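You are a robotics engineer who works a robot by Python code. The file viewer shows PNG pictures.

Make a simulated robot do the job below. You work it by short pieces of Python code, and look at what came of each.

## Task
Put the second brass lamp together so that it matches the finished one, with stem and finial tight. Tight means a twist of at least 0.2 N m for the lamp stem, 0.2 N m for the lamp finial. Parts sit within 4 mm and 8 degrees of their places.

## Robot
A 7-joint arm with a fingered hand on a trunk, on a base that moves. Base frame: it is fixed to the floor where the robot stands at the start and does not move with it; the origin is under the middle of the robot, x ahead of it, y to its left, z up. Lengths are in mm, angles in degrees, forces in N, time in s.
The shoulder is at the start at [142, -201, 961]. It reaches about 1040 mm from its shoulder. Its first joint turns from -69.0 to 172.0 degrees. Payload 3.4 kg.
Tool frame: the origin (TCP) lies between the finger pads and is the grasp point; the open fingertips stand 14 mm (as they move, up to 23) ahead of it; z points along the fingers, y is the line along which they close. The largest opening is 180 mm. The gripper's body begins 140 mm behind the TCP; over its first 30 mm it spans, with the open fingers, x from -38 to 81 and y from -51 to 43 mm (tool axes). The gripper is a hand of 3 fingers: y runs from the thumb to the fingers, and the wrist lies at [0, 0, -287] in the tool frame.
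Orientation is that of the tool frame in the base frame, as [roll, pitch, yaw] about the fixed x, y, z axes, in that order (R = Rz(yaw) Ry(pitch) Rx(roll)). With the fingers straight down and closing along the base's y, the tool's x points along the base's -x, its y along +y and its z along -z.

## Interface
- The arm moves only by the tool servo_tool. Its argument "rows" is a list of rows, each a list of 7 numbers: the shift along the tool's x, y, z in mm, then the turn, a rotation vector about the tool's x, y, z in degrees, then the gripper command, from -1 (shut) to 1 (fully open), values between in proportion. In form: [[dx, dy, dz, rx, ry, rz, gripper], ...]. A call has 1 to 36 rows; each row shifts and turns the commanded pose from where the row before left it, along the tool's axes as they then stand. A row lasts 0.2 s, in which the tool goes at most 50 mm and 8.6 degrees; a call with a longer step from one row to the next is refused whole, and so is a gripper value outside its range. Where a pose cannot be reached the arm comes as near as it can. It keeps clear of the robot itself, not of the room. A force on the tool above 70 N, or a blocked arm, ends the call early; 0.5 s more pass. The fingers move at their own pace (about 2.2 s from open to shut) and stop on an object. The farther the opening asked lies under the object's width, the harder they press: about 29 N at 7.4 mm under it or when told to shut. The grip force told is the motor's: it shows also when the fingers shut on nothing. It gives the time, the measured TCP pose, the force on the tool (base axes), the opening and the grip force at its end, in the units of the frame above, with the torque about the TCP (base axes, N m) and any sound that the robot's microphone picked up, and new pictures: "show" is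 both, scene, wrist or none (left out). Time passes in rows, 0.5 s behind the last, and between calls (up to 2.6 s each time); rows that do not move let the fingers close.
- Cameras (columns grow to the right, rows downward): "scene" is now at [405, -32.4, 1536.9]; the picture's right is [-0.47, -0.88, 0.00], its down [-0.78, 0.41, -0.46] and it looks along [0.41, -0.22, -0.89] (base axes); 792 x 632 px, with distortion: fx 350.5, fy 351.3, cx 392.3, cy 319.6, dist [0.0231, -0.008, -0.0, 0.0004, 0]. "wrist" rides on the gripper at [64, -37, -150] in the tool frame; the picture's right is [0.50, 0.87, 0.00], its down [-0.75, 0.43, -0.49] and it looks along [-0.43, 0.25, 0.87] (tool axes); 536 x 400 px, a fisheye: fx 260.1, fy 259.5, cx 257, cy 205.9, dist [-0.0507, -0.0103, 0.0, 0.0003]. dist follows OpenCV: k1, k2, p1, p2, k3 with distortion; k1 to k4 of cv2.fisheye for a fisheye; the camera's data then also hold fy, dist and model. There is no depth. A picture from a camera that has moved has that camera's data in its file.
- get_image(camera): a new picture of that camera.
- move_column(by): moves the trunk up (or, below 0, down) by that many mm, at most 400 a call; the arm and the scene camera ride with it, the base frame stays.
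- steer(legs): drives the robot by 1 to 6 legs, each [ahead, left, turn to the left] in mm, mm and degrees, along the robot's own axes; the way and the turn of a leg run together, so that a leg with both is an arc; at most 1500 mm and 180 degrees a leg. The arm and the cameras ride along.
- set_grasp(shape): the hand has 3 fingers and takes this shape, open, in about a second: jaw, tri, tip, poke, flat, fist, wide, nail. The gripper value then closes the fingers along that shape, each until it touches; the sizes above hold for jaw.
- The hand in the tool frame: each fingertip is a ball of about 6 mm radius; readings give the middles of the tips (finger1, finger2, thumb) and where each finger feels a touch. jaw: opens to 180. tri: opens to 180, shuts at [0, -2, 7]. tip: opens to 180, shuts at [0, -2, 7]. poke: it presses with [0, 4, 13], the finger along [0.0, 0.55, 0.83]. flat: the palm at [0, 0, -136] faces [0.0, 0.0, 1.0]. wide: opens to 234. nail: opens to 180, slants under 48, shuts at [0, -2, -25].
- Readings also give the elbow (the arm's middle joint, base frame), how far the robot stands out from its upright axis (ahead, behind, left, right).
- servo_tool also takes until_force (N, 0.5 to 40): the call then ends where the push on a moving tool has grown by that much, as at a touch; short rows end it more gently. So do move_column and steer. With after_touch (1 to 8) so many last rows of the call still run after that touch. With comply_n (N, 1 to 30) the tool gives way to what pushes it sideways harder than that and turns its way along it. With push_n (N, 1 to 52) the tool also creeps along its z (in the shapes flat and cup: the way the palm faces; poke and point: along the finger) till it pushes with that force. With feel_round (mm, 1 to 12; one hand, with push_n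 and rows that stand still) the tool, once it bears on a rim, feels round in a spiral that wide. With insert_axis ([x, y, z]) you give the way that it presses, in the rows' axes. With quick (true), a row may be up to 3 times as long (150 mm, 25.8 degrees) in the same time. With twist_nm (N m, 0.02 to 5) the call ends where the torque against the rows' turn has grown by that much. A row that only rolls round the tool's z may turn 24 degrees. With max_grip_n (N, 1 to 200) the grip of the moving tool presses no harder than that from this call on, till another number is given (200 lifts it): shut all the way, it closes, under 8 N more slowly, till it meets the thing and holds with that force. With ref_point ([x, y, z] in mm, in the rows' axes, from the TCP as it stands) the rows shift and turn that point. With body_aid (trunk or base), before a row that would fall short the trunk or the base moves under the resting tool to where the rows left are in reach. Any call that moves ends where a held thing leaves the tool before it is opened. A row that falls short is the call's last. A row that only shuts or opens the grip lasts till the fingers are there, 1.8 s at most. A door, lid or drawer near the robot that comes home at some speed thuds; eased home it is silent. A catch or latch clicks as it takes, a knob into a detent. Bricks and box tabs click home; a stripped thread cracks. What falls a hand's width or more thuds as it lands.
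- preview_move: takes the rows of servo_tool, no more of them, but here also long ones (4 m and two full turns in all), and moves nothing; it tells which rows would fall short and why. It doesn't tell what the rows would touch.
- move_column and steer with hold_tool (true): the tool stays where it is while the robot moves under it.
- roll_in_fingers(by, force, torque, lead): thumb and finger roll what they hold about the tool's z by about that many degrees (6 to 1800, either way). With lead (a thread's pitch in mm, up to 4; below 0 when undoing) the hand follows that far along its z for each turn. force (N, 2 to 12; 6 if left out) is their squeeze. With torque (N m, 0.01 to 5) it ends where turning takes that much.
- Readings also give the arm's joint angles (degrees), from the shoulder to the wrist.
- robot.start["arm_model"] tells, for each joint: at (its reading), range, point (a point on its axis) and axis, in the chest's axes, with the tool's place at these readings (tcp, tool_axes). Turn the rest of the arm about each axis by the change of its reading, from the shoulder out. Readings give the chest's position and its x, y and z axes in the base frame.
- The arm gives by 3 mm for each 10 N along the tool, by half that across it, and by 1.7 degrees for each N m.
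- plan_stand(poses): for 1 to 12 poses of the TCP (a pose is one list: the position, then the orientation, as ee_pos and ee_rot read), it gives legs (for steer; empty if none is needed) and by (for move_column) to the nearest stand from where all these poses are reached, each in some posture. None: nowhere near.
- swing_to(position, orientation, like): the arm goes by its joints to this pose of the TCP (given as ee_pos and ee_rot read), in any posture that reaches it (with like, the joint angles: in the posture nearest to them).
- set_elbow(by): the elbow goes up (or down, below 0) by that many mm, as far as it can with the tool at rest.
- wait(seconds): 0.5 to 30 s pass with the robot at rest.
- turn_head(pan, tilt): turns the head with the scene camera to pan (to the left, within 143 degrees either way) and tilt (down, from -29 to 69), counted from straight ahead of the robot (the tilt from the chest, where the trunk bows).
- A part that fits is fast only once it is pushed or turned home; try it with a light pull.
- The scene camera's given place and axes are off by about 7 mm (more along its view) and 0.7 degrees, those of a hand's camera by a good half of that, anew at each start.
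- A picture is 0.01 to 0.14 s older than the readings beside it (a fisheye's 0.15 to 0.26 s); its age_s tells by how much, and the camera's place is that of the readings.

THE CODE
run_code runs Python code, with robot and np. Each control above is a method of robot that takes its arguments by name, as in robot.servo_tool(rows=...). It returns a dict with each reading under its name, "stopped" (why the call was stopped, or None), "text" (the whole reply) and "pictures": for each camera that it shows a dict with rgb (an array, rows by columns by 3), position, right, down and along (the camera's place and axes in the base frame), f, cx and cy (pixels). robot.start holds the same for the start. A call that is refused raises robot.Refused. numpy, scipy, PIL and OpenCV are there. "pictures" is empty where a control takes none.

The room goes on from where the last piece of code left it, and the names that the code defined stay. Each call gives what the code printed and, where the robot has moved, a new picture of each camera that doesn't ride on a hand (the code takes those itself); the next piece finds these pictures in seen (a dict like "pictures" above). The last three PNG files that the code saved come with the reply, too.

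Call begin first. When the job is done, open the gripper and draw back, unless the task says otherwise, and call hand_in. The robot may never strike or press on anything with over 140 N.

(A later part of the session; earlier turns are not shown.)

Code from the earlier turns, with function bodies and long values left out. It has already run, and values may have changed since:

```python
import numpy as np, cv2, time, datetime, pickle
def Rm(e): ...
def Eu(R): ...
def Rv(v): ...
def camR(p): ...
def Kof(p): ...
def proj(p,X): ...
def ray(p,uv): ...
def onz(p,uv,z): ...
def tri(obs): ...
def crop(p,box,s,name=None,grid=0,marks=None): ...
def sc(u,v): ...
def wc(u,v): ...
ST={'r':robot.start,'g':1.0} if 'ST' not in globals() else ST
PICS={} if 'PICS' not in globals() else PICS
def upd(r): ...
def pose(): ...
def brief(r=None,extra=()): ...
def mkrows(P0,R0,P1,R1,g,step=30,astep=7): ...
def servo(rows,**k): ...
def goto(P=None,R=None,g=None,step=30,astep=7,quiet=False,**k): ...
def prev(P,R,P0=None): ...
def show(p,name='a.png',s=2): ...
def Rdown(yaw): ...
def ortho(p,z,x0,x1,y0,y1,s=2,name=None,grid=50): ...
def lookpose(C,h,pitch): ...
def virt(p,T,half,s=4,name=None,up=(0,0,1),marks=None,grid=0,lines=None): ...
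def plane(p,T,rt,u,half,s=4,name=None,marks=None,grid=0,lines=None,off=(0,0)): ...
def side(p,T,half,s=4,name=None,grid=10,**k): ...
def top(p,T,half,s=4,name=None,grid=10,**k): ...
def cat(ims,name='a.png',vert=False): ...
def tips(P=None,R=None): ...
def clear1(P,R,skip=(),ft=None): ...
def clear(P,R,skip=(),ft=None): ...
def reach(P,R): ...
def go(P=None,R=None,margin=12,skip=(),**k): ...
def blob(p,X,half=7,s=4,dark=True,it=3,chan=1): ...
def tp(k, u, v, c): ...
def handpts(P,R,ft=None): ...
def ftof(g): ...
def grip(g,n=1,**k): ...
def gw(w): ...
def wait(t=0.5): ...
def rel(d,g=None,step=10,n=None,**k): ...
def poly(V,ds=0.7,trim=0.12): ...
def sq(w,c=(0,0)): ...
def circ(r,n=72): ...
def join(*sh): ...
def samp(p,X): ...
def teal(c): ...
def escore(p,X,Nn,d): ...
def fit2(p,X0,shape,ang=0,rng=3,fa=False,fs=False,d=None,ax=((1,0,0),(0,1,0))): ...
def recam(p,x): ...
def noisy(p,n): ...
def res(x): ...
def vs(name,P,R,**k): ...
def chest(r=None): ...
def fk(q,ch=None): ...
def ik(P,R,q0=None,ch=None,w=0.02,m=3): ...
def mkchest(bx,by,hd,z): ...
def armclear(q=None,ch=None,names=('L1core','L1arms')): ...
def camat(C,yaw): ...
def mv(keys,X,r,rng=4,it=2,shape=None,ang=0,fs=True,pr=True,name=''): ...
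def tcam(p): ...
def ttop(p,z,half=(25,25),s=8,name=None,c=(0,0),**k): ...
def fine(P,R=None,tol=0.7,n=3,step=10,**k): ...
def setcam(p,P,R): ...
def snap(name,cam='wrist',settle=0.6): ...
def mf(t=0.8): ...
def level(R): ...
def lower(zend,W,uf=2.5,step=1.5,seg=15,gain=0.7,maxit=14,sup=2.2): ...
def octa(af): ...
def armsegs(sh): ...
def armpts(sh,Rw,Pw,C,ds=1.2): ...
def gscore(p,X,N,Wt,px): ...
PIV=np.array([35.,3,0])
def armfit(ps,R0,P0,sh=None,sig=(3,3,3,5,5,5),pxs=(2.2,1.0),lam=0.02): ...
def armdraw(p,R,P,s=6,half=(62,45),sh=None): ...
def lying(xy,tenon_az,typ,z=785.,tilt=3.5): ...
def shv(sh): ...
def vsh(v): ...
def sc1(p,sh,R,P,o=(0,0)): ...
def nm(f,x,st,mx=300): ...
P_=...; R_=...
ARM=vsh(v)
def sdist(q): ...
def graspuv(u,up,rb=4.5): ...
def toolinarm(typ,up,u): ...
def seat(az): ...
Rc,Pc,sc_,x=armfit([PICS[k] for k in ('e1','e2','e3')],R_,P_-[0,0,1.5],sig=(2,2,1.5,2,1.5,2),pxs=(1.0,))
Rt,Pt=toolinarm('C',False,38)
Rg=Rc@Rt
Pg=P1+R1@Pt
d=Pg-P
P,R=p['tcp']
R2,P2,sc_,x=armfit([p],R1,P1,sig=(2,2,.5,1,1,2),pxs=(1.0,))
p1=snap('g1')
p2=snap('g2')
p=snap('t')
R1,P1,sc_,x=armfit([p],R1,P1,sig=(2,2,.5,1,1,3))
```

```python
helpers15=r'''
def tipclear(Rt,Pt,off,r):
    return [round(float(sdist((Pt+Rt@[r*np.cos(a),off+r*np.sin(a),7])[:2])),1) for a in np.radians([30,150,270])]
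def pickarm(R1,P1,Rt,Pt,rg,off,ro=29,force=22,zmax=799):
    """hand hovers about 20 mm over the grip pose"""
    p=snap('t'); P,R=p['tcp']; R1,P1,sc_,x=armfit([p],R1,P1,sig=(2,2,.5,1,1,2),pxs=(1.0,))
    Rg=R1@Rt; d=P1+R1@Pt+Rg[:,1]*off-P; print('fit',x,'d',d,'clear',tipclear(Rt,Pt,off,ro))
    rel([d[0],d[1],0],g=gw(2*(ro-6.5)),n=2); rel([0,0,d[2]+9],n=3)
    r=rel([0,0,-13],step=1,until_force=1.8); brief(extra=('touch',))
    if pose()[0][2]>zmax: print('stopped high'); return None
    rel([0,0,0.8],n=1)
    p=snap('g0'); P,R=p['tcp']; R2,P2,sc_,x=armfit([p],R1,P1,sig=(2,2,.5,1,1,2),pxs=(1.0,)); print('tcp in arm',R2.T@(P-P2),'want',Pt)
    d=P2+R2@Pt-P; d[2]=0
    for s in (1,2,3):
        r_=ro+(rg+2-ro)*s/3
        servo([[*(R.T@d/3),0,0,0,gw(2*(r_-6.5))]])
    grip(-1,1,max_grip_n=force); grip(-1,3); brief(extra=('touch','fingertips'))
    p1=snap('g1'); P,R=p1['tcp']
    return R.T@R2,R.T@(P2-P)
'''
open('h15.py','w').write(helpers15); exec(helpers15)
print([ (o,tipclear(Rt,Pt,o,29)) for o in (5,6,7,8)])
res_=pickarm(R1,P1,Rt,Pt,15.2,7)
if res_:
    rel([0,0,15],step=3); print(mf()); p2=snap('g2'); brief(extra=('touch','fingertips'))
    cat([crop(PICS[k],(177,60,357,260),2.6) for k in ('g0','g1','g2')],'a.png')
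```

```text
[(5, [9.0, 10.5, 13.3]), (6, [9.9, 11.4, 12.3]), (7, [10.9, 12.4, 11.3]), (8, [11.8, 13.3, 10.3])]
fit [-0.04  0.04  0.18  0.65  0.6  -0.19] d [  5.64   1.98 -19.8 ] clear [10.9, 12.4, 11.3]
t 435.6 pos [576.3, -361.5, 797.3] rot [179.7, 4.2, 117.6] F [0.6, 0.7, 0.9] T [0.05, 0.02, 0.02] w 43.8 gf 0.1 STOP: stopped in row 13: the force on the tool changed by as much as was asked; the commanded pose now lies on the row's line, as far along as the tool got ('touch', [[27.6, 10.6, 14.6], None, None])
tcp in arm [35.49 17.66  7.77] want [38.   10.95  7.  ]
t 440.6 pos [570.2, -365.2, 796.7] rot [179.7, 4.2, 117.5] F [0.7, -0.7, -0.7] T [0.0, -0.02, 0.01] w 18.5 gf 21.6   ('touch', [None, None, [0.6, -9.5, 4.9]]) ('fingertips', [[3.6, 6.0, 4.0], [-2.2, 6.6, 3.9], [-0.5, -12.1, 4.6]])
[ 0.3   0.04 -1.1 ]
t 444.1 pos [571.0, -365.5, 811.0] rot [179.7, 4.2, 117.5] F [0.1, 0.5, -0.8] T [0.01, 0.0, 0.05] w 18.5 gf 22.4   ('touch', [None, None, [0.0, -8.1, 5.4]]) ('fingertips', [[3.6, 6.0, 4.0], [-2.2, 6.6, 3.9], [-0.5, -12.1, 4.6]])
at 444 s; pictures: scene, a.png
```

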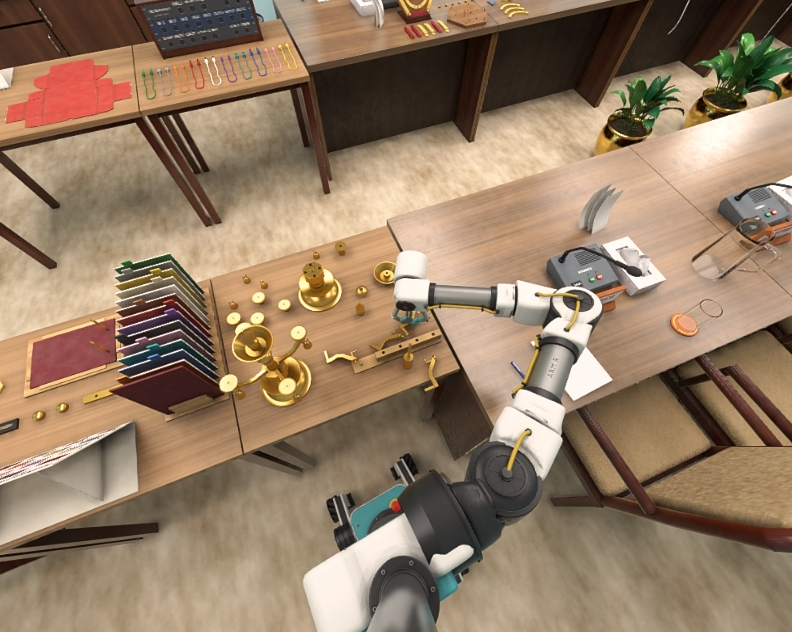

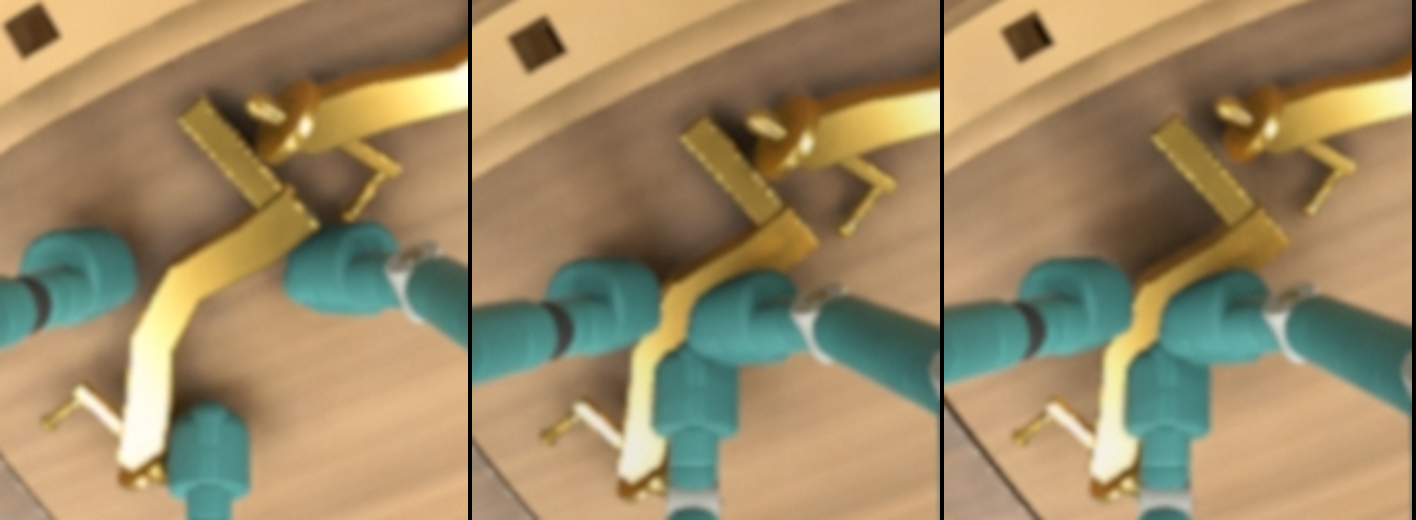

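```python
Rh,Ph=res_
for k in ('g1','g2'):
    a=armfit([tcam(PICS[k])],Rh,Ph,sig=(2,2,1,2,2,3)); print(k,a[1],a[3],a[2])
Rh,Ph=a[:2]
rel([0,0,200],step=25)
C=seen['scene']['position']; print(C,seen['scene']['along'])
Ra,Pa=seat(-6.4); RI=Ra@Rh.T     # tool turn that stands the tenon upright
print(Eu(RI),RI)
T=C+[230,-60,-190]
Rmid=Rv([45,0,0])@Rdown(140)
print(reach([560,-250,1250],RI)); print(T)
```

```text
g1 [39.45  2.71  6.33] [-0.74  1.13  0.56  0.38  0.75  0.3 ] 7.104214900740924
g2 [39.13  2.94  6.76] [-0.49  1.51  0.74  1.79 -0.13  0.42] 6.911650666551523
[ 137.5  -71.4 1796.6] [ 0.41 -0.21 -0.89]
[ 93.6   17.55 172.99] [[-0.95 -0.29  0.14]
 [ 0.12  0.1   0.99]
 [-0.3   0.95 -0.06]]
(True, 'every row is in reach')
[ 367.5 -131.4 1606.6]
at 446 s; pictures: scene
```

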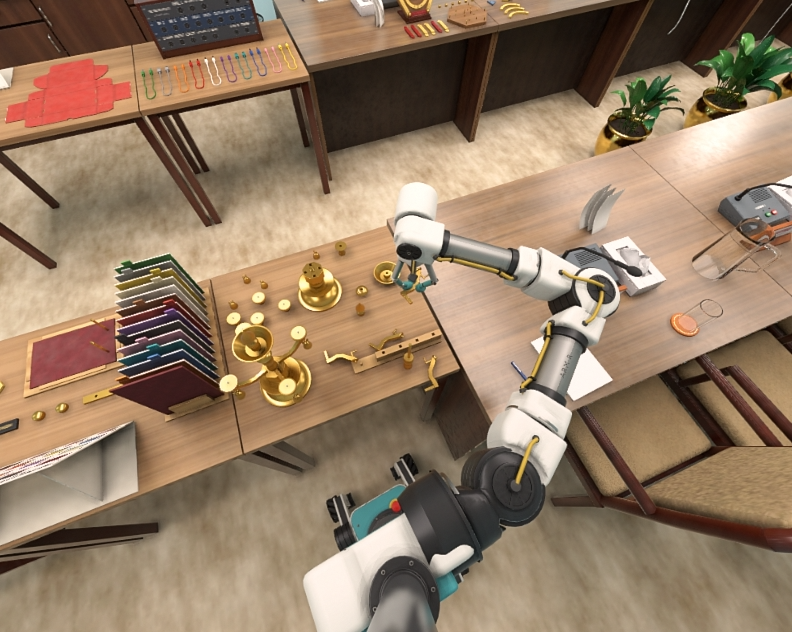

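```python
go([560,-250,1250],RI,astep=6); print(ST['r']['joint angles'])
T=np.array([380,-130,1590.])
go(T,RI); print(ST['r']['joint angles'],ST['r']['touch'])
s1=snap('s1',cam='scene'); w1=snap('w1',settle=0)
P,R=pose(); uv=proj(s1,P)[0]
cat([crop(s1,(uv[0]-75,uv[1]-75,uv[0]+75,uv[1]+75),4.5),crop(w1,(177,60,357,260),3.3)],'a.png')
```

```text
t 450.9 pos [559.5, -250.3, 1248.4] rot [93.4, 17.9, 172.8] F [-0.2, -0.8, -1.8] T [0.0, 0.0, 0.0] w 18.4 gf 21.7  
[76.3, 79.6, -45.5, 102.0, 164.5, -65.1, -77.0]
t 454.7 pos [382.4, -129.9, 1590.9] rot [93.4, 17.3, 172.8] F [-0.1, -0.1, -1.6] T [-0.04, 0.0, -0.04] w 18.4 gf 22.2  
[118.2, 60.2, -34.7, 106.4, 142.2, -62.8, -12.4] [None, None, [0.3, -9.4, 5.2]]
at 455 s; pictures: scene, a.png
```

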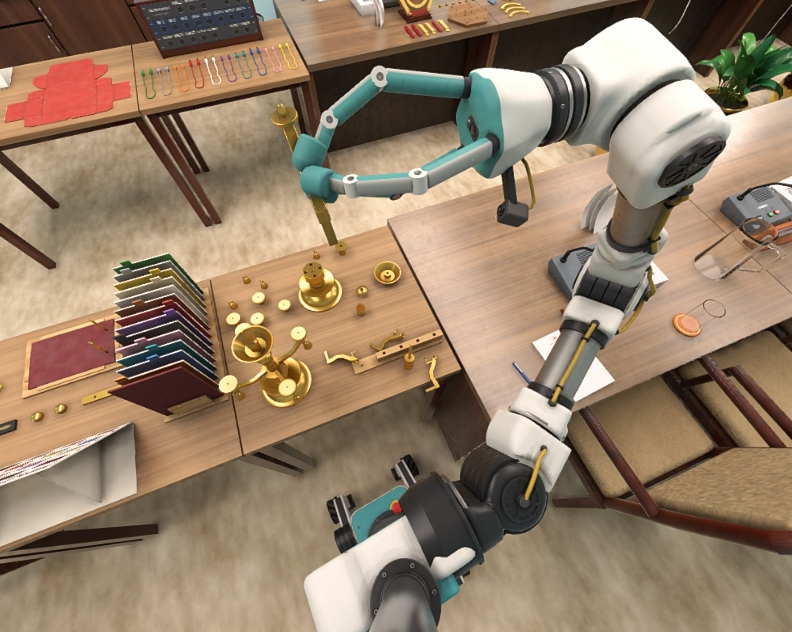

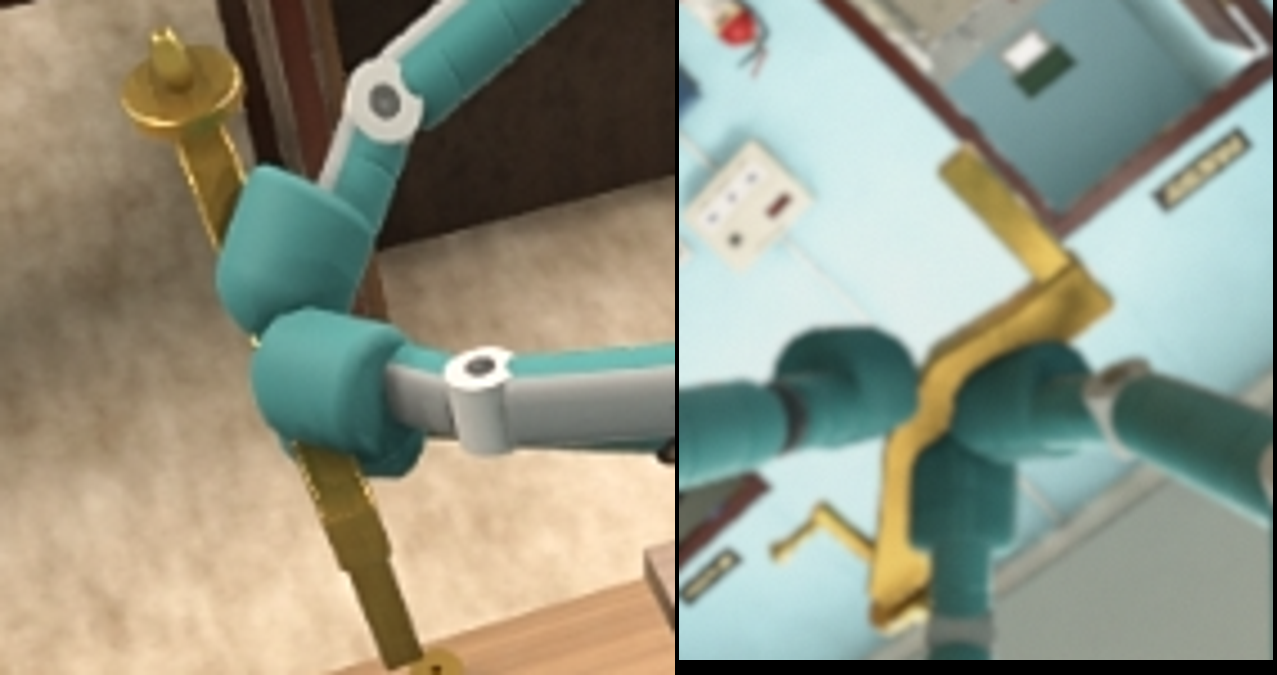

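```python
SV=['s1']
for i,(dP,R) in enumerate((([0,0,0],RI@Rv([0,0,50])),([0,30,0],Rv([0,0,40])@RI),([0,0,0],RI@Rv([0,0,-60])),([40,0,-20],Rv([0,0,-35])@RI),([130,-40,-160],RI))):
    ok,t=reach(T+dP,R)
    if not ok: print(i,t); continue
    go(T+dP,R,quiet=True); snap('s%d'%(i+2),cam='scene'); SV.append('s%d'%(i+2))
w2=snap('w2',settle=0)
ims=[]
for k in SV:
    p=PICS[k]; P,R=p['tcp']; X,N,Wt=armpts(ARM,R@Rh,P+R@Ph,p['position'],ds=3); uv=proj(p,P)[0]
    ims.append(crop(p,(uv[0]-60,uv[1]-70,uv[0]+60,uv[1]+70),3.5,marks=X[Wt>.2]))
cat([cat(ims[:3],None),cat(ims[3:],None)],'a.png',True)
for w_ in (w1,w2):
    a=armfit([tcam(w_)],Rh,Ph,sig=(2,2,1,2,2,3)); print(a[1],a[3],a[2])
```

```text
[39.7   1.25  6.73] [-0.14 -0.72  0.46 -0.6  -0.59  1.74] 7.8725542597999505
[38.95  2.9   6.46] [ 0.25 -1.75  1.88  4.49 -2.29 -2.81] 7.471084156338114
at 471 s; pictures: scene, a.png
```

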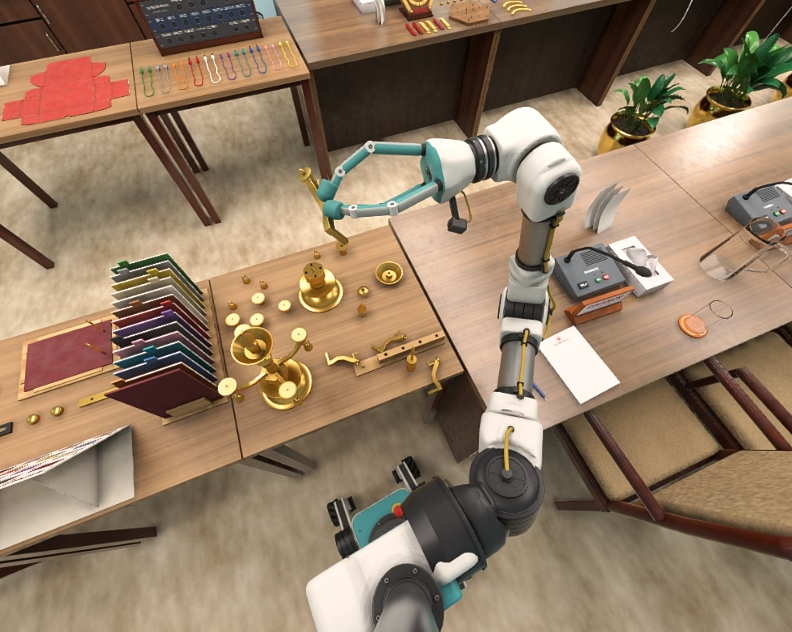

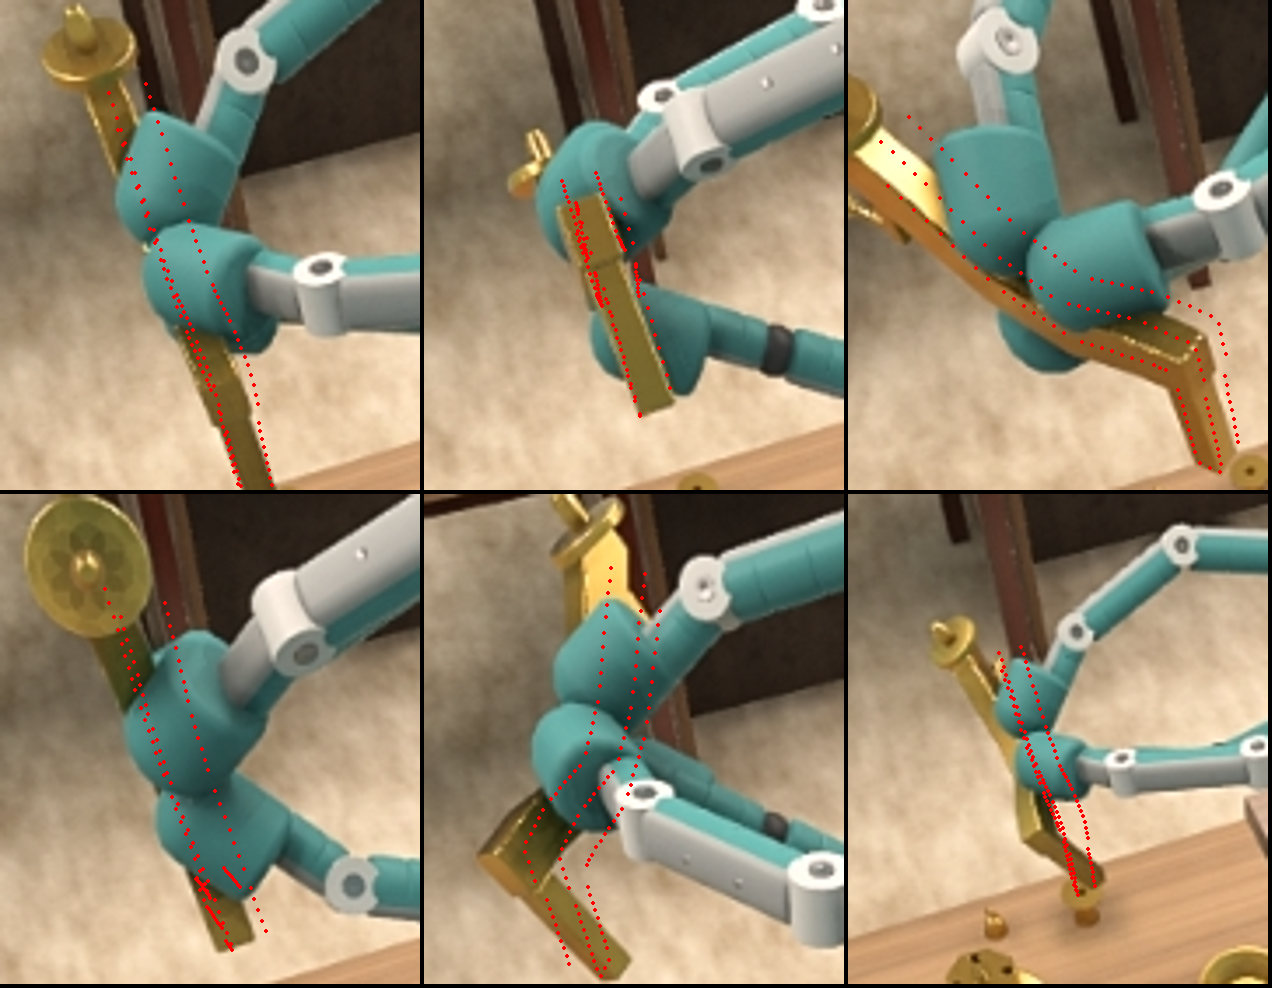

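```python
brief(extra=('touch','fingertips'))
for k in SV: print(k,PICS[k]['ft'])
p=PICS['s6']; uv=proj(p,p['tcp'][0])[0]
cat([crop(w1,(177,80,357,260),3),crop(w2,(177,80,357,260),3),crop(p,(uv[0]-40,uv[1]-50,uv[0]+40,uv[1]+50),5.4)],'a.png')
```

```text
t 470.7 pos [508.7, -169.1, 1429.8] rot [93.5, 17.2, 172.8] F [0.6, -1.1, -1.0] T [-0.01, -0.01, -0.02] w 13.9 gf 4.8   ('touch', [[3.9, 2.3, 10.4], [-3.7, 3.2, 9.5], [-0.3, -9.4, 7.7]]) ('fingertips', [[4.7, 4.6, 5.0], [-4.9, 6.8, 6.4], [-0.4, -11.8, 6.3]])
s1 [[3.8, 5.4, 4.0], [-2.2, 6.6, 3.9], [0.4, -13.3, 5.0]]
s2 [[3.8, 5.4, 4.0], [-2.2, 6.6, 3.9], [-0.8, -12.2, 4.8]]
s3 [[3.8, 5.4, 4.0], [-2.2, 6.6, 3.9], [0.5, -13.5, 4.6]]
s4 [[5.1, 4.1, 4.6], [-1.9, 5.4, 3.9], [-0.1, -11.7, 5.7]]
s5 [[4.1, 5.6, 4.3], [-2.7, 7.7, 4.1], [-0.1, -9.7, 4.6]]
s6 [[4.7, 4.6, 5.0], [-4.9, 6.8, 6.4], [-0.4, -11.8, 6.3]]
at 471 s; pictures: a.png
```

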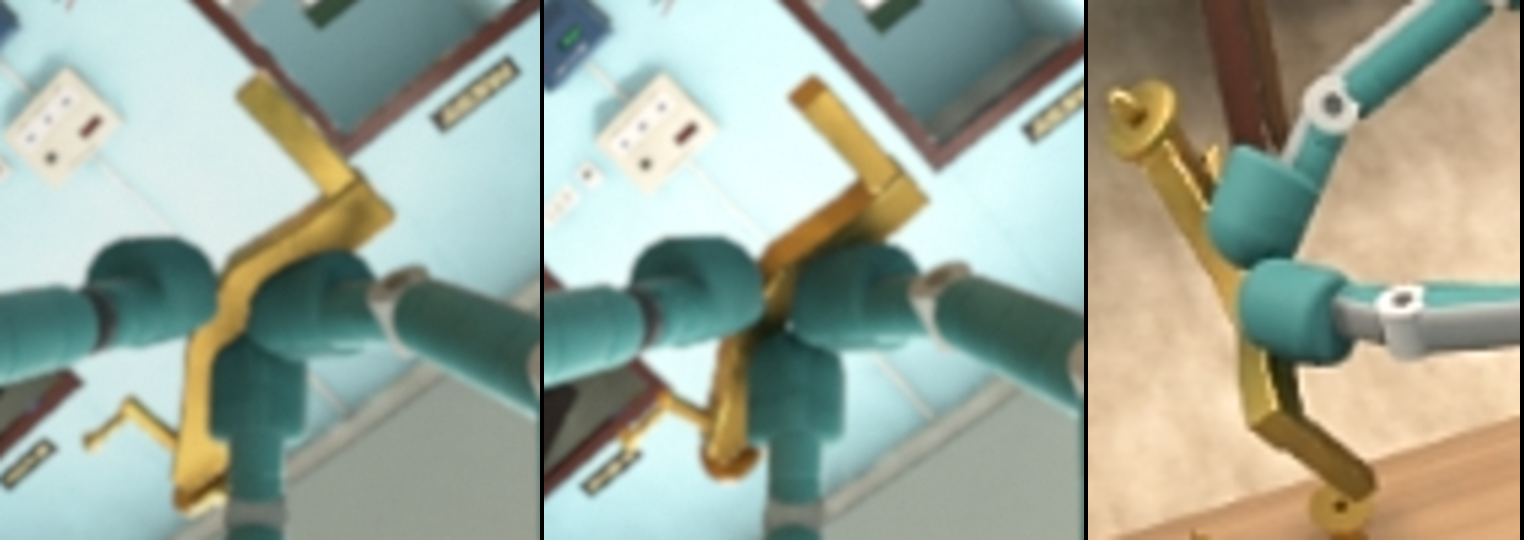

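```python
P,R=pose(); A=np.array([630,-325,905.]); B=np.array([630,-325,865.])
Rd=Rv(np.cross(R[:,2],[0,0,-1])/np.linalg.norm(np.cross(R[:,2],[0,0,-1]))*np.degrees(np.arccos(-R[2,2])))@R
rows=mkrows(P,R,A,R,-1,step=32)+mkrows(A,R,B,Rd,-1,astep=7.5)
print(len(rows),Eu(Rd),clear(A,R)); t=robot.preview_move(rows=rows)['text']; print(t)
if 'every row' in t:
    r=servo(rows); brief(extra=('touch','fingertips','joint angles'))
    p=snap('t',settle=0); show(p,'a.png')
```

```text
30 [-180.      0.   -171.01] (64.4, 'rack24')
every row is in reach
fingertips at the last pose, as now bent (base frame): [[626.0, -325.0, 860.0], [636.0, -322.0, 859.0], [634.0, -341.0, 859.0]]
t 476.1 pos [631.5, -328.0, 888.6] rot [130.4, 13.7, -177.0] F [0.6, 0.2, -0.1] T [0.01, -0.02, -0.01] w 0.5 gf 1.7 STOP: stopped in row 25: the held thing left the tool; the commanded pose is now the measured one ('touch', None) ('fingertips', [[5.9, 2.8, 7.8], [-4.4, 3.0, 7.4], [-0.5, -7.4, 6.9]]) ('joint angles', [36.4, 45.7, -3.8, 91.8, 97.8, -99.3, -76.8])
at 476 s; pictures: scene, a.png
```

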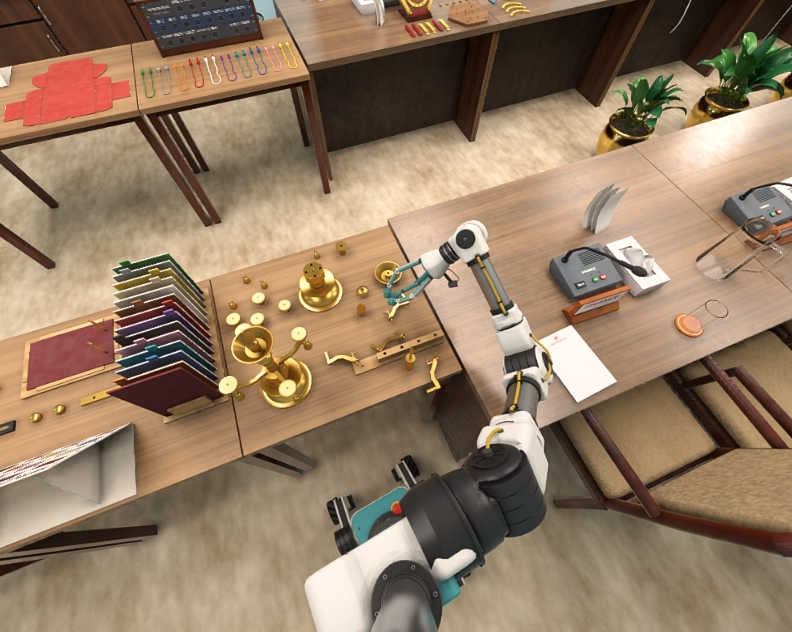

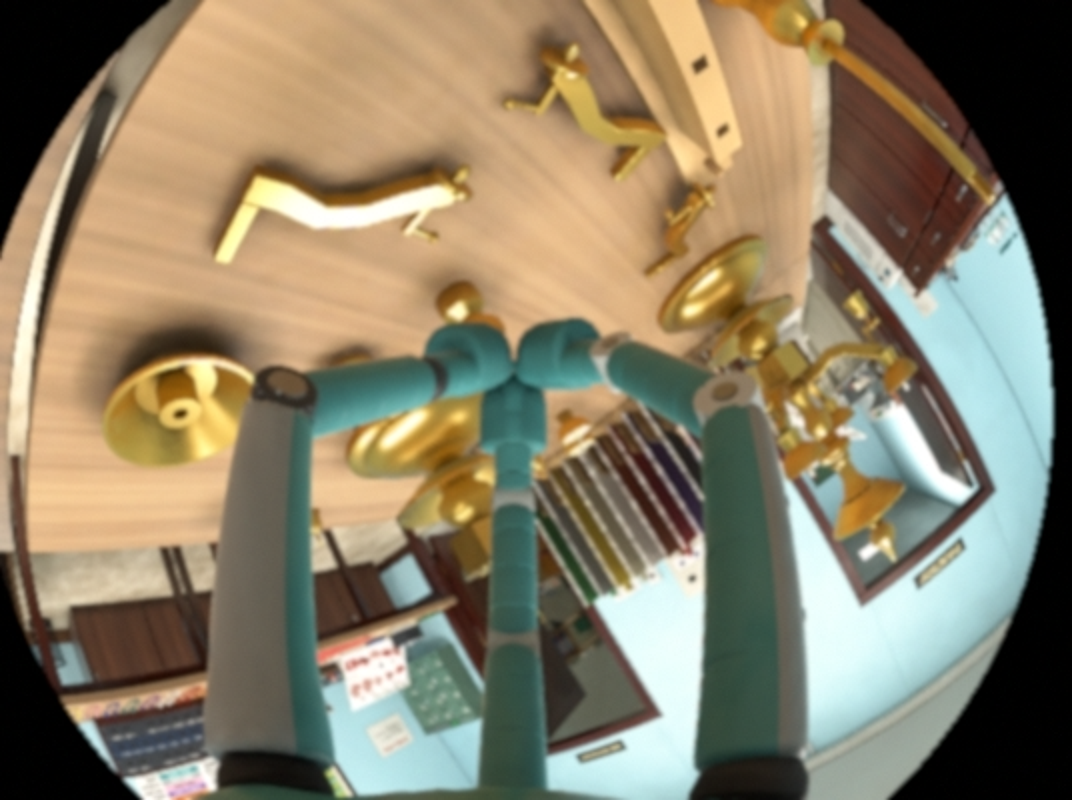

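```python
p=PICS['t']; a=onz(p,wc(252,205),790); b=onz(p,wc(222,258),790); print(a,b)
go([630,-335,900],Rdown(189),quiet=True,g=gw(110))
az=np.degrees(np.arctan2(*(b-a)[[1,0]]))
R0,P0=lying(a[:2],az,'C',z=785,tilt=4.5)
c=P0+R0@[40,5,0]; print(az,c)
vs('e1',[c[0],c[1],850],Rdown(189),margin=3); vs('e2',[c[0],c[1],850],Rdown(70),margin=3); vs('e3',[c[0],c[1],850],Rdown(-30),margin=3)
ps=[PICS[k] for k in ('e1','e2','e3')]
R1,P1,sc_,x=armfit(ps,R0,P0,sig=(4,4,1,2,2,6),pxs=(3.5,2,1.0)); print(P1,R1,sc_,x)
cat([armdraw(q,R1,P1,4) for q in ps],'a.png'); print(ST['r']['joint angles'])
```

```text
[ 650.65 -386.52  790.  ] [ 676.96 -387.21  790.  ]
-1.5040949555850243 [ 646.7  -346.52  788.14]
[ 652.02 -384.69  784.22] [[-0.09 -1.    0.04]
 [ 0.99 -0.09 -0.11]
 [ 0.11  0.03  0.99]] 6.881017089114757 [ 1.21  2.57  0.43  2.31 -1.9   6.47]
[63.8, 48.6, -53.3, 99.7, 71.4, -105.2, 162.1]
at 489 s; pictures: scene, a.png
```

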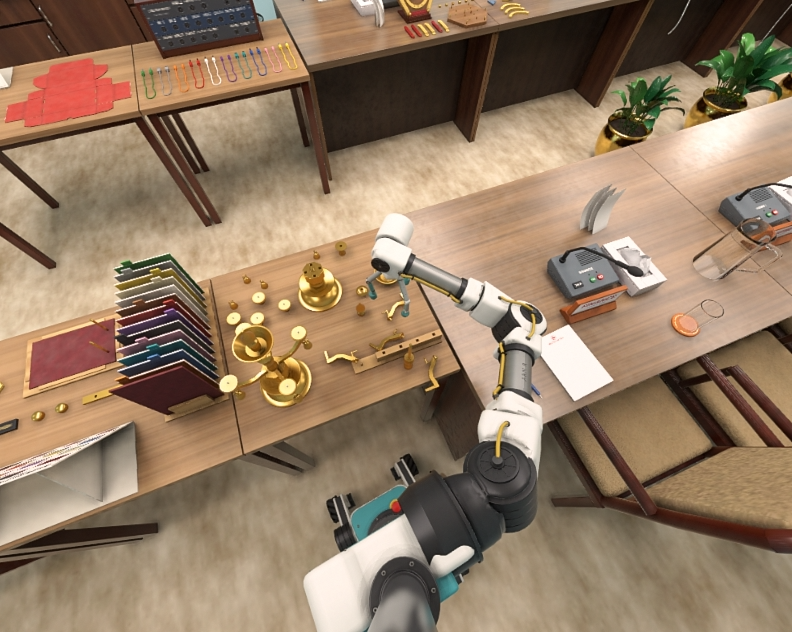

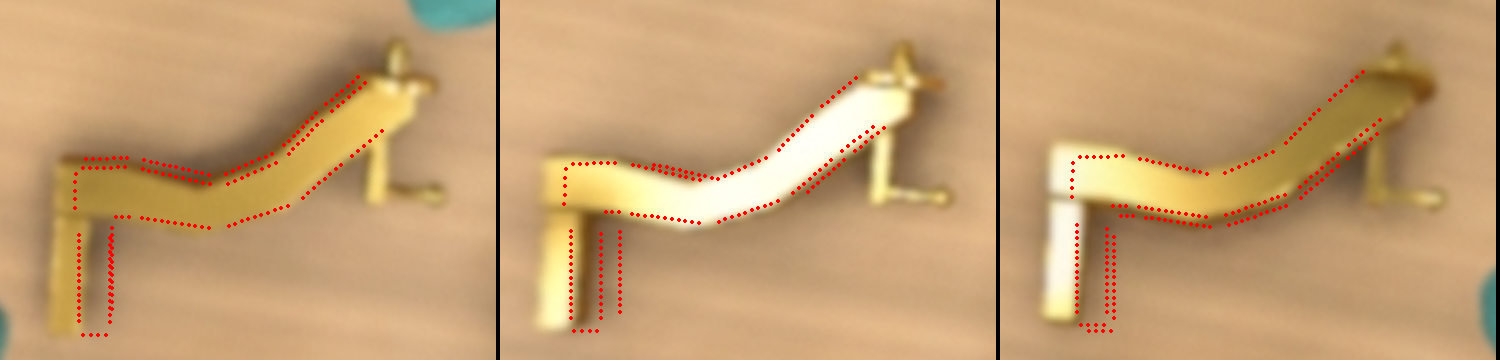

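```python
helpers16=r'''
def lying(xy,tenon_az,typ,z=784.7,tilt=4.1):
    a=np.radians(tenon_az+180); v=np.array([np.cos(a),np.sin(a),0]); w=np.array([0,0,-1. if typ=='A' else 1.]); u=np.cross(v,w)
    R=np.c_[u,v,w]; R=Rv(np.cross(u,[0,0,1])*tilt+np.cross(v,[0,0,1])*0.8)@R
    return R,np.array([*xy,z])
def coarse(ps,R0,P0,rng=7,arng=9,st=1.5,ast=2.5):
    best=(-1,)
    for a in np.arange(-arng,arng+.1,ast):
        R=R0@Rv([0,0,a]); Pb=P0+R0@PIV-R@PIV; pre=[armpts(ARM,R,Pb,p['position'],ds=3) for p in ps]
        for du in np.arange(-rng,rng+.1,st):
            for dv in np.arange(-rng,rng+.1,st):
                o=R0@[du,dv,0]; s=np.mean([gscore(p,X+o,N,W,1.3) for p,(X,N,W) in zip(ps,pre)])
                if s>best[0]: best=(s,R,Pb+o)
    return best[1],best[2]
'''
open('h16.py','w').write(helpers16); exec(helpers16)
R0,P0=lying(P1[:2]+[0,-3],5,'C'); R0,P0=coarse(ps,R0,P0)
R1,P1,sc_,x=armfit(ps,R0,P0,sig=(2,2,.7,1,1,2),pxs=(1.0,)); print(P1,R1,sc_,x)
cat([armdraw(q,R1,P1,4) for q in ps],'a.png')
# head camera offset, from s1..s4 with the wrist view
def scam(p,c):
    q=dict(p); Rc=camR(p); q['position']=p['position']+Rc@c[:3]; q['right'],q['down'],q['along']=(Rc@Rv(c[3:6])).T; return q
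for k in ('s1','s2','s3','s4'): gscore(PICS[k],np.zeros((1,3))+PICS[k]['tcp'][0],np.array([[0,0,1.]]),np.ones(1),1)
wq=tcam(w1)
Rw,Pw=armfit([wq],Rh,Ph,sig=(2,2,1,2,2,3))[:2]
def tot(x,px):
    R=Rw@Rv(x[3:6]); P=Pw+Rw@(PIV+x[:3])-R@PIV; s=gscore(wq,*armpts(ARM,R,P,wq['position']),1.0)
    for k in ('s1','s2','s3','s4'):
        q=scam(PICS[k],np.r_[x[6:9],0,0,0]); Pt_,Rt_=q['tcp']; s+=gscore(q,*armpts(ARM,Rt_@R,Pt_+Rt_@P,q['position']),px)
    return -s/5+.01*((x[:6]/[2,2,2,3,3,3])**2).sum()+.01*((x[6:]/5)**2).sum()
best=min(((tot(np.r_[np.zeros(6),a,b,c],1.5),a,b,c) for a in np.arange(-2,9,1.5) for b in np.arange(-7,5,1.5) for c in (-6,0,6)))
x=np.r_[np.zeros(6),best[1:]]; print(best)
for px in (1.6,1.0,1.0): x=nm(lambda x:tot(x,px),x,[.5,.5,.8,1.5,1.5,1,.8,.8,2],500)
print(x,tot(x,1.0)); R=Rw@Rv(x[3:6]); P=Pw+Rw@(PIV+x[:3])-R@PIV; print(P,R,'bar centre',P+R@[38,5,0]); SC=np.r_[x[6:9],0,0,0]
ims=[]
for k in SV[:4]:
    p=scam(PICS[k],SC); Pt_,Rt_=p['tcp']; X,N,Wt=armpts(ARM,Rt_@R,Pt_+Rt_@P,p['position'],ds=3); uv=proj(p,Pt_)[0]
    ims.append(crop(p,(uv[0]-55,uv[1]-70,uv[0]+55,uv[1]+80),3.3,marks=X[Wt>.2]))
cat(ims,'b.png')
```

```text
[ 651.01 -390.55  784.43] [[-0.01 -1.    0.03]
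 [ 1.   -0.02 -0.07]
 [ 0.07  0.03  1.  ]] 7.822965184795149 [-0.13 -0.31  0.07  0.72 -0.21 -0.18]
(np.float64(-7.988075759968694), np.float64(2.5), np.float64(-1.0), -6)
[ 0.   -0.11 -0.88 -3.97  2.16 -0.25  3.09 -0.37 -4.27] -8.114880419274652
[39.65  1.3   6.09] [[-0.96 -0.27 -0.06]
 [-0.28  0.96  0.  ]
 [ 0.06  0.02 -1.  ]] bar centre [ 1.81 -4.35  8.29]
at 489 s; pictures: a.png, b.png
```

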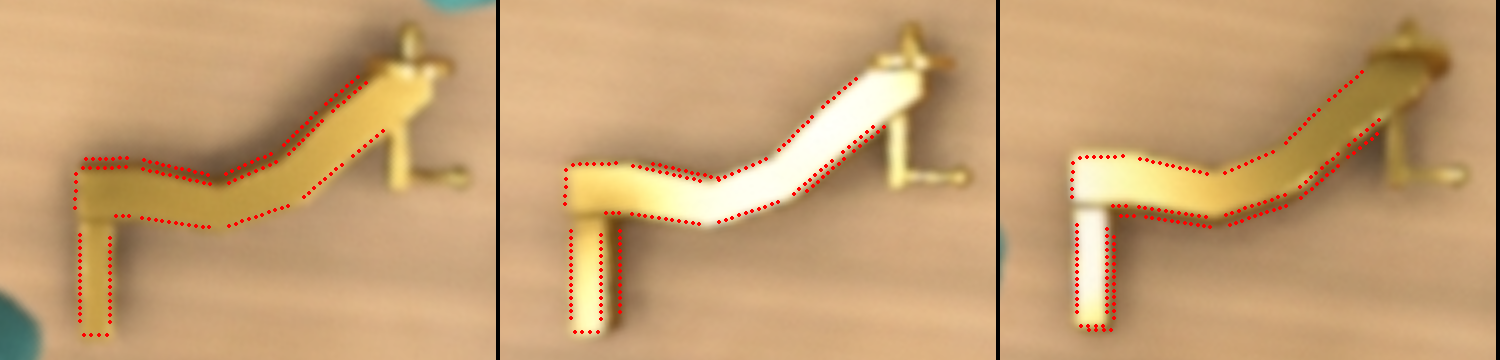

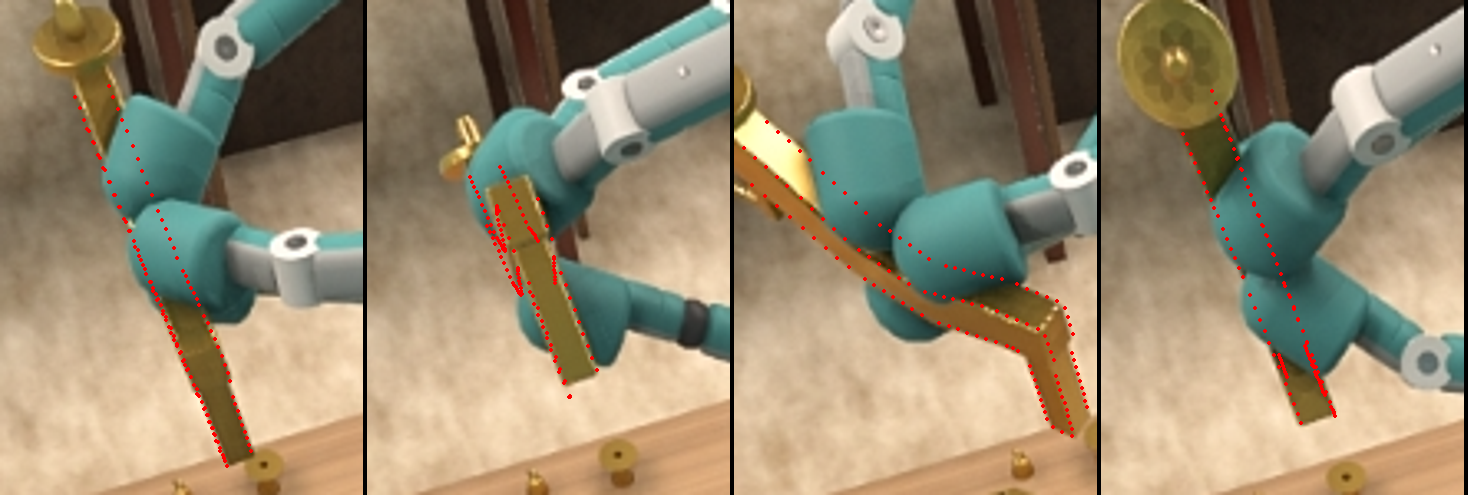

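```python
helpers17=r'''
def pickarm(R1,P1,Rt,Pt,rg,ro=23,force=11,zmax=799,press=3.0):
    """hand hovers about 20 mm over the grip pose"""
    p=snap('t'); P,R=p['tcp']; R1,P1,sc_,x=armfit([p],R1,P1,sig=(2,2,.3,.5,.5,2),pxs=(1.0,))
    d=P1+R1@Pt-P; print('fit',x,'d',d,'clear',tipclear(Rt,Pt,0,ro))
    rel([d[0],d[1],0],g=gw(2*(ro-6.5)),n=2); rel([0,0,d[2]+6],n=3)
    r=rel([0,0,-10],step=1,until_force=1.8); brief(extra=('touch',))
    if pose()[0][2]>zmax: print('stopped high'); return None
    rel([0,0,1],n=1)
    p=snap('g0'); P,R=p['tcp']; R2,P2,sc_,x=armfit([p],R1,P1,sig=(2,2,.3,.5,.5,2),pxs=(1.0,)); print('tcp in arm',R2.T@(P-P2),'want',Pt)
    d=P2+R2@Pt-P; d[2]=0
    rel(d,g=gw(2*(rg+3-6.5)),n=2)
    r=rel([0,0,-6],step=.5,until_force=press); print('pressed',pose()[0],mf(.5),r.get('touch'))
    grip(-1,1,max_grip_n=force); grip(-1,3); brief(extra=('touch','fingertips','mean force'))
    p1=snap('g1',settle=0); P,R=p1['tcp']
    return R.T@R2,R.T@(P2-P)
'''
open('h17.py','w').write(helpers17); exec(helpers17)
Rt,Pt=toolinarm('C',True,40); Rg=R1@Rt; Pg=P1+R1@Pt; print(Pg,Eu(Rg))
go(Pg+[0,0,60],Rg,quiet=True,g=gw(33),margin=5); go(Pg+[0,0,20],Rg,quiet=True,margin=5)
res_=pickarm(R1,P1,Rt,Pt,12.8)
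if res_:
    rel([0,0,10],step=2); print(mf()); p2=snap('g2'); brief(extra=('touch','fingertips'))
    wait(15); p3=snap('g3'); brief(extra=('touch','fingertips'))
    cat([crop(PICS[k],(187,100,337,280),2.4) for k in ('g0','g1','g2','g3')],'a.png')
```

```text
[ 648.17 -351.22  794.44] [-179.7    -4.6   110.34]
fit [ 0.19  0.86 -0.03 -0.02 -0.23  0.1 ] d [  0.24   1.76 -20.08] clear [12.5, 12.8, 14.7]
t 499.4 pos [648.1, -351.7, 797.3] rot [-179.9, -4.2, 110.4] F [-0.3, 0.1, 1.4] T [-0.02, -0.02, -0.03] w 32.6 gf 0.1 STOP: stopped in row 7: the force on the tool changed by as much as was asked; the commanded pose now lies on the row's line, as far along as the tool got ('touch', [None, [-20.5, 8.6, 13.9], None])
tcp in arm [39.87  2.23  9.27] want [40.    2.53  7.  ]
pressed [ 646.9 -351.1  795.1] [-0.18  0.19  1.6 ] [None, [-12.4, 2.6, 12.3], [-1.4, -11.7, 9.1]]
t 507.3 pos [647.2, -350.6, 794.9] rot [-180.0, -4.3, 110.4] F [-0.3, 0.2, 0.6] T [0.03, 0.02, 0.0] w 14.4 gf 11.4   ('touch', [[5.4, 1.9, 5.4], [-4.3, 1.2, 5.4], [-0.3, -11.3, 6.9]]) ('fingertips', [[6.0, 4.7, 5.3], [-4.9, 4.3, 5.7], [0.3, -14.5, 6.4]]) ('mean force', [0.12, -0.03, 0.03])
[ 0.11 -0.48 -1.04]
t 510.2 pos [648.1, -352.2, 803.7] rot [-179.9, -4.3, 110.3] F [0.6, 0.5, -1.9] T [-0.04, -0.01, -0.02] w 13.3 gf 11.3   ('touch', [[4.5, 2.2, 5.6], [-3.2, 1.5, 4.8], [0.0, -11.2, 7.5]]) ('fingertips', [[5.4, 5.0, 4.5], [-3.9, 4.7, 5.4], [-0.2, -13.6, 6.6]])
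t 525.8 pos [648.1, -352.2, 803.7] rot [-179.9, -4.3, 110.3] F [0.3, -0.5, -1.5] T [0.03, 0.01, 0.04] w 14.2 gf 11.1   ('touch', [[4.8, 0.4, 6.0], [-3.7, -0.3, 5.3], [0.2, -11.6, 7.3]]) ('fingertips', [[5.8, 3.8, 4.4], [-3.4, 3.6, 5.0], [-0.4, -14.8, 7.3]])
at 526 s; pictures: scene, a.png
```

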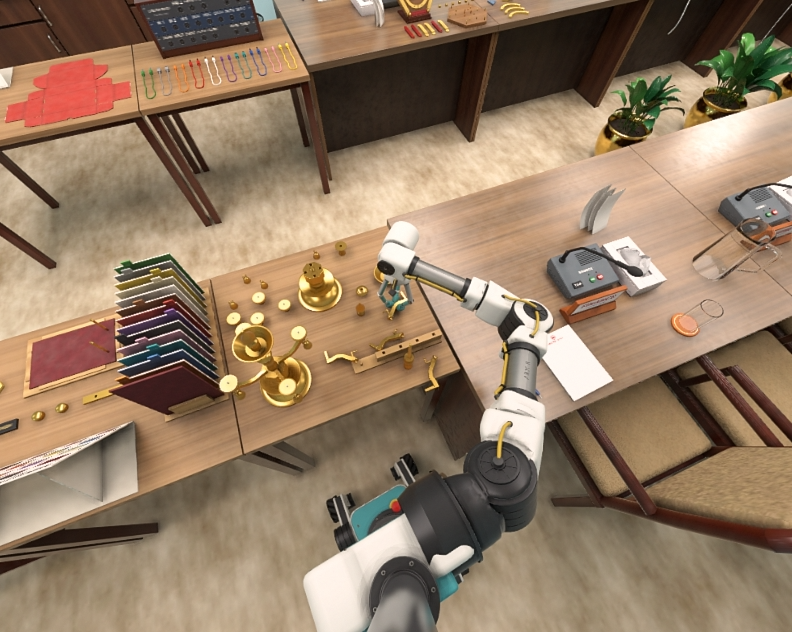

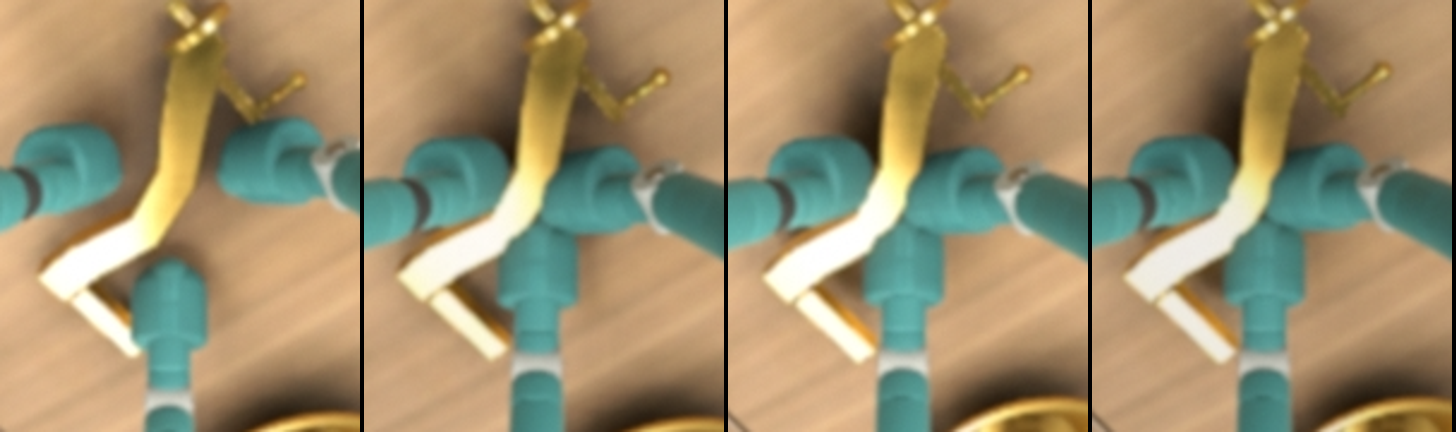

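```python
Rh,Ph=res_
TIP=np.array([0,-29.,0])
def inhand(k,Rh,Ph,sig=(3,3,1,3,3,4),pr=True):
    q=tcam(PICS[k]); a,b=coarse([q],Rh,Ph,rng=3,arng=5,st=1,ast=1.7)
    R,P,sc_,x=armfit([q],a,b,sig=sig,pxs=(1.0,))
    if pr: print(k,'tip',P+R@TIP,'root',P,'mid',P+R@[40,5,0],'u',R[:,0],'v',R[:,1],round(sc_,2))
    return R,P
for k in ('g0','g1','g2','g3'): Rf,Pf=inhand(k,Rh,Ph)
print('prior',Ph+Rh@TIP,Rh[:,0],Rh[:,1])
armdraw(tcam(PICS['g3']),Rf,Pf,7).save('a.png')
Ra,Pa=seat(-6.4); RI=Ra@Rf.T; PI=Pa-RI@Pf; print(PI,Eu(RI))
for bx,cz in ((33,1000),(133,1000),(133,1100),(160,1100)):
    print(bx,cz,ik(PI+[0,0,40],RI,q0=[80,50,-60,70,150,-70,70],ch=mkchest(bx,-30,0,cz)))
brief(extra=('joint angles','chest position','robot x, y, heading'))
```

```text
g0 tip [-46.88  15.99   8.09] root [-37.32 -11.39   8.37] mid [ 2.07 -2.94  7.08] u [ 0.94  0.33 -0.03] v [ 0.33 -0.94  0.01] 9.36
g1 tip [-47.05  15.33   6.  ] root [-37.71 -12.06   7.87] mid [ 1.77 -3.92  7.3 ] u [ 0.95  0.32 -0.02] v [ 0.32 -0.94  0.06] 9.33
g2 tip [-46.52  16.16   4.8 ] root [-37.75 -11.37   7.2 ] mid [ 1.88 -4.    7.46] u [ 0.95  0.3  -0.  ] v [ 0.3  -0.95  0.08] 9.4
g3 tip [-47.06  15.14   4.96] root [-38.22 -12.34   7.73] mid [ 1.4  -4.88  7.53] u [ 0.95  0.3  -0.02] v [ 0.31 -0.95  0.1 ] 9.0
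prior [-48.37  16.23   8.02] [ 0.94  0.33 -0.01] [ 0.33 -0.94 -0.  ]
[ 875.01 -164.13  910.23] [-84.24 -17.76  -7.19]
33 1000 (array([ 97.23,  34.98, -51.56,  42.6 , 153.76, -82.93,  82.76]), 0.02179265538732299)
133 1000 (array([ 85.82,  53.57, -50.46,  78.11, 161.  , -66.98,  85.83]), 0.0038431539970196433)
133 1100 (array([ 75.13,  42.09, -55.06,  55.44, 159.98, -77.41,  74.06]), 0.0073653771848678036)
160 1100 (array([ 71.52,  46.82, -53.77,  64.84, 161.  , -73.34,  74.73]), 0.0030611997561049943)
t 525.8 pos [648.1, -352.2, 803.7] rot [-179.9, -4.3, 110.3] F [0.3, -0.5, -1.5] T [0.03, 0.01, 0.04] w 14.2 gf 11.1   ('joint angles', [65.7, 51.1, -61.8, 95.2, 76.6, -95.1, 18.8]) ('chest position', [59.7, -35.8, 1185.1]) ('robot x, y, heading', [30.1, -28.9, -0.1])
at 526 s; pictures: a.png
```

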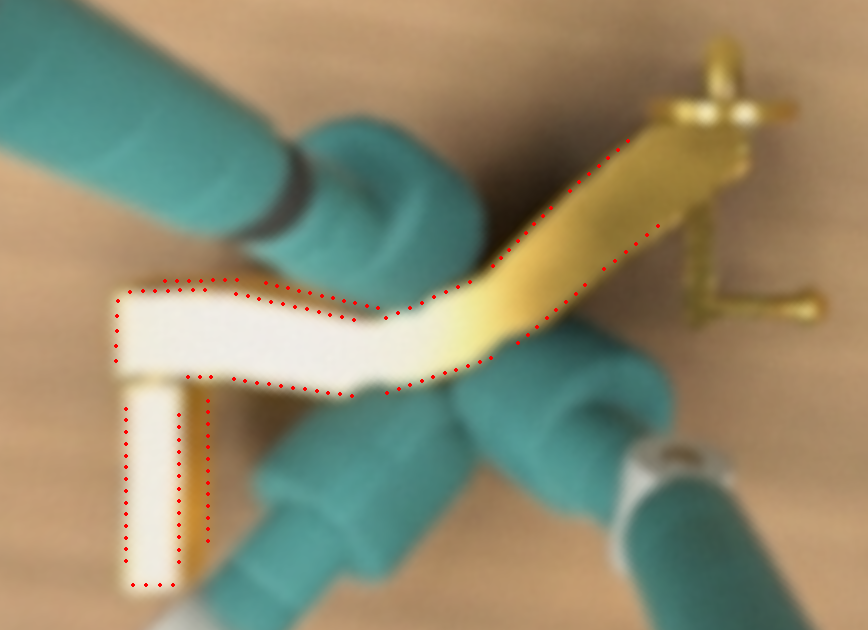

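```python
rel([0,0,270],step=30)
r=upd(robot.move_column(by=-100)); r=upd(robot.steer(legs=[[120,0,0]])); brief(extra=('robot x, y, heading','chest position','fingertips'))
go([830,-300,1000],RI,astep=7,quiet=True); print(ST['r']['joint angles'])
go(PI+[0,0,45],RI,step=25); print(ST['r']['joint angles'],ST['r']['fingertips'],ST['r'].get('touch'))
p=snap('i1'); Rf,Pf=inhand('i1',Rf,Pf); show(p,'a.png')
```

```text
t 531.9 pos [768.4, -350.6, 973.9] rot [-179.5, -4.2, 110.3] F [0.3, -0.2, -1.7] T [0.0, -0.01, 0.0] w 14.4 gf 11.0   ('robot x, y, heading', [151.5, -26.0, -0.1]) ('chest position', [216.1, -35.9, 1091.1]) ('fingertips', [[5.8, 3.8, 4.4], [-5.4, 4.0, 5.2], [-0.4, -14.8, 7.3]])
[74.4, 59.1, -50.1, 64.2, 165.1, -84.9, 79.6]
t 538.2 pos [876.1, -164.9, 954.0] rot [-84.0, -18.1, -7.3] F [0.1, 0.7, -0.6] T [-0.03, 0.03, 0.01] w 12.8 gf 11.2  
[61.0, 40.8, -28.6, 70.6, 141.6, -76.1, 87.1] [[4.7, 6.1, 4.7], [-4.1, 6.2, 5.3], [0.1, -13.0, 7.5]] [[3.2, 2.9, 5.6], [-1.6, 3.1, 5.2], [0.3, -10.8, 7.0]]
i1 tip [-52.66  12.74   5.79] root [-41.51 -13.9    8.4 ] mid [-2.66 -3.19  7.37] u [ 0.92  0.38 -0.04] v [ 0.38 -0.92  0.09] 5.76
at 539 s; pictures: scene, a.png
```

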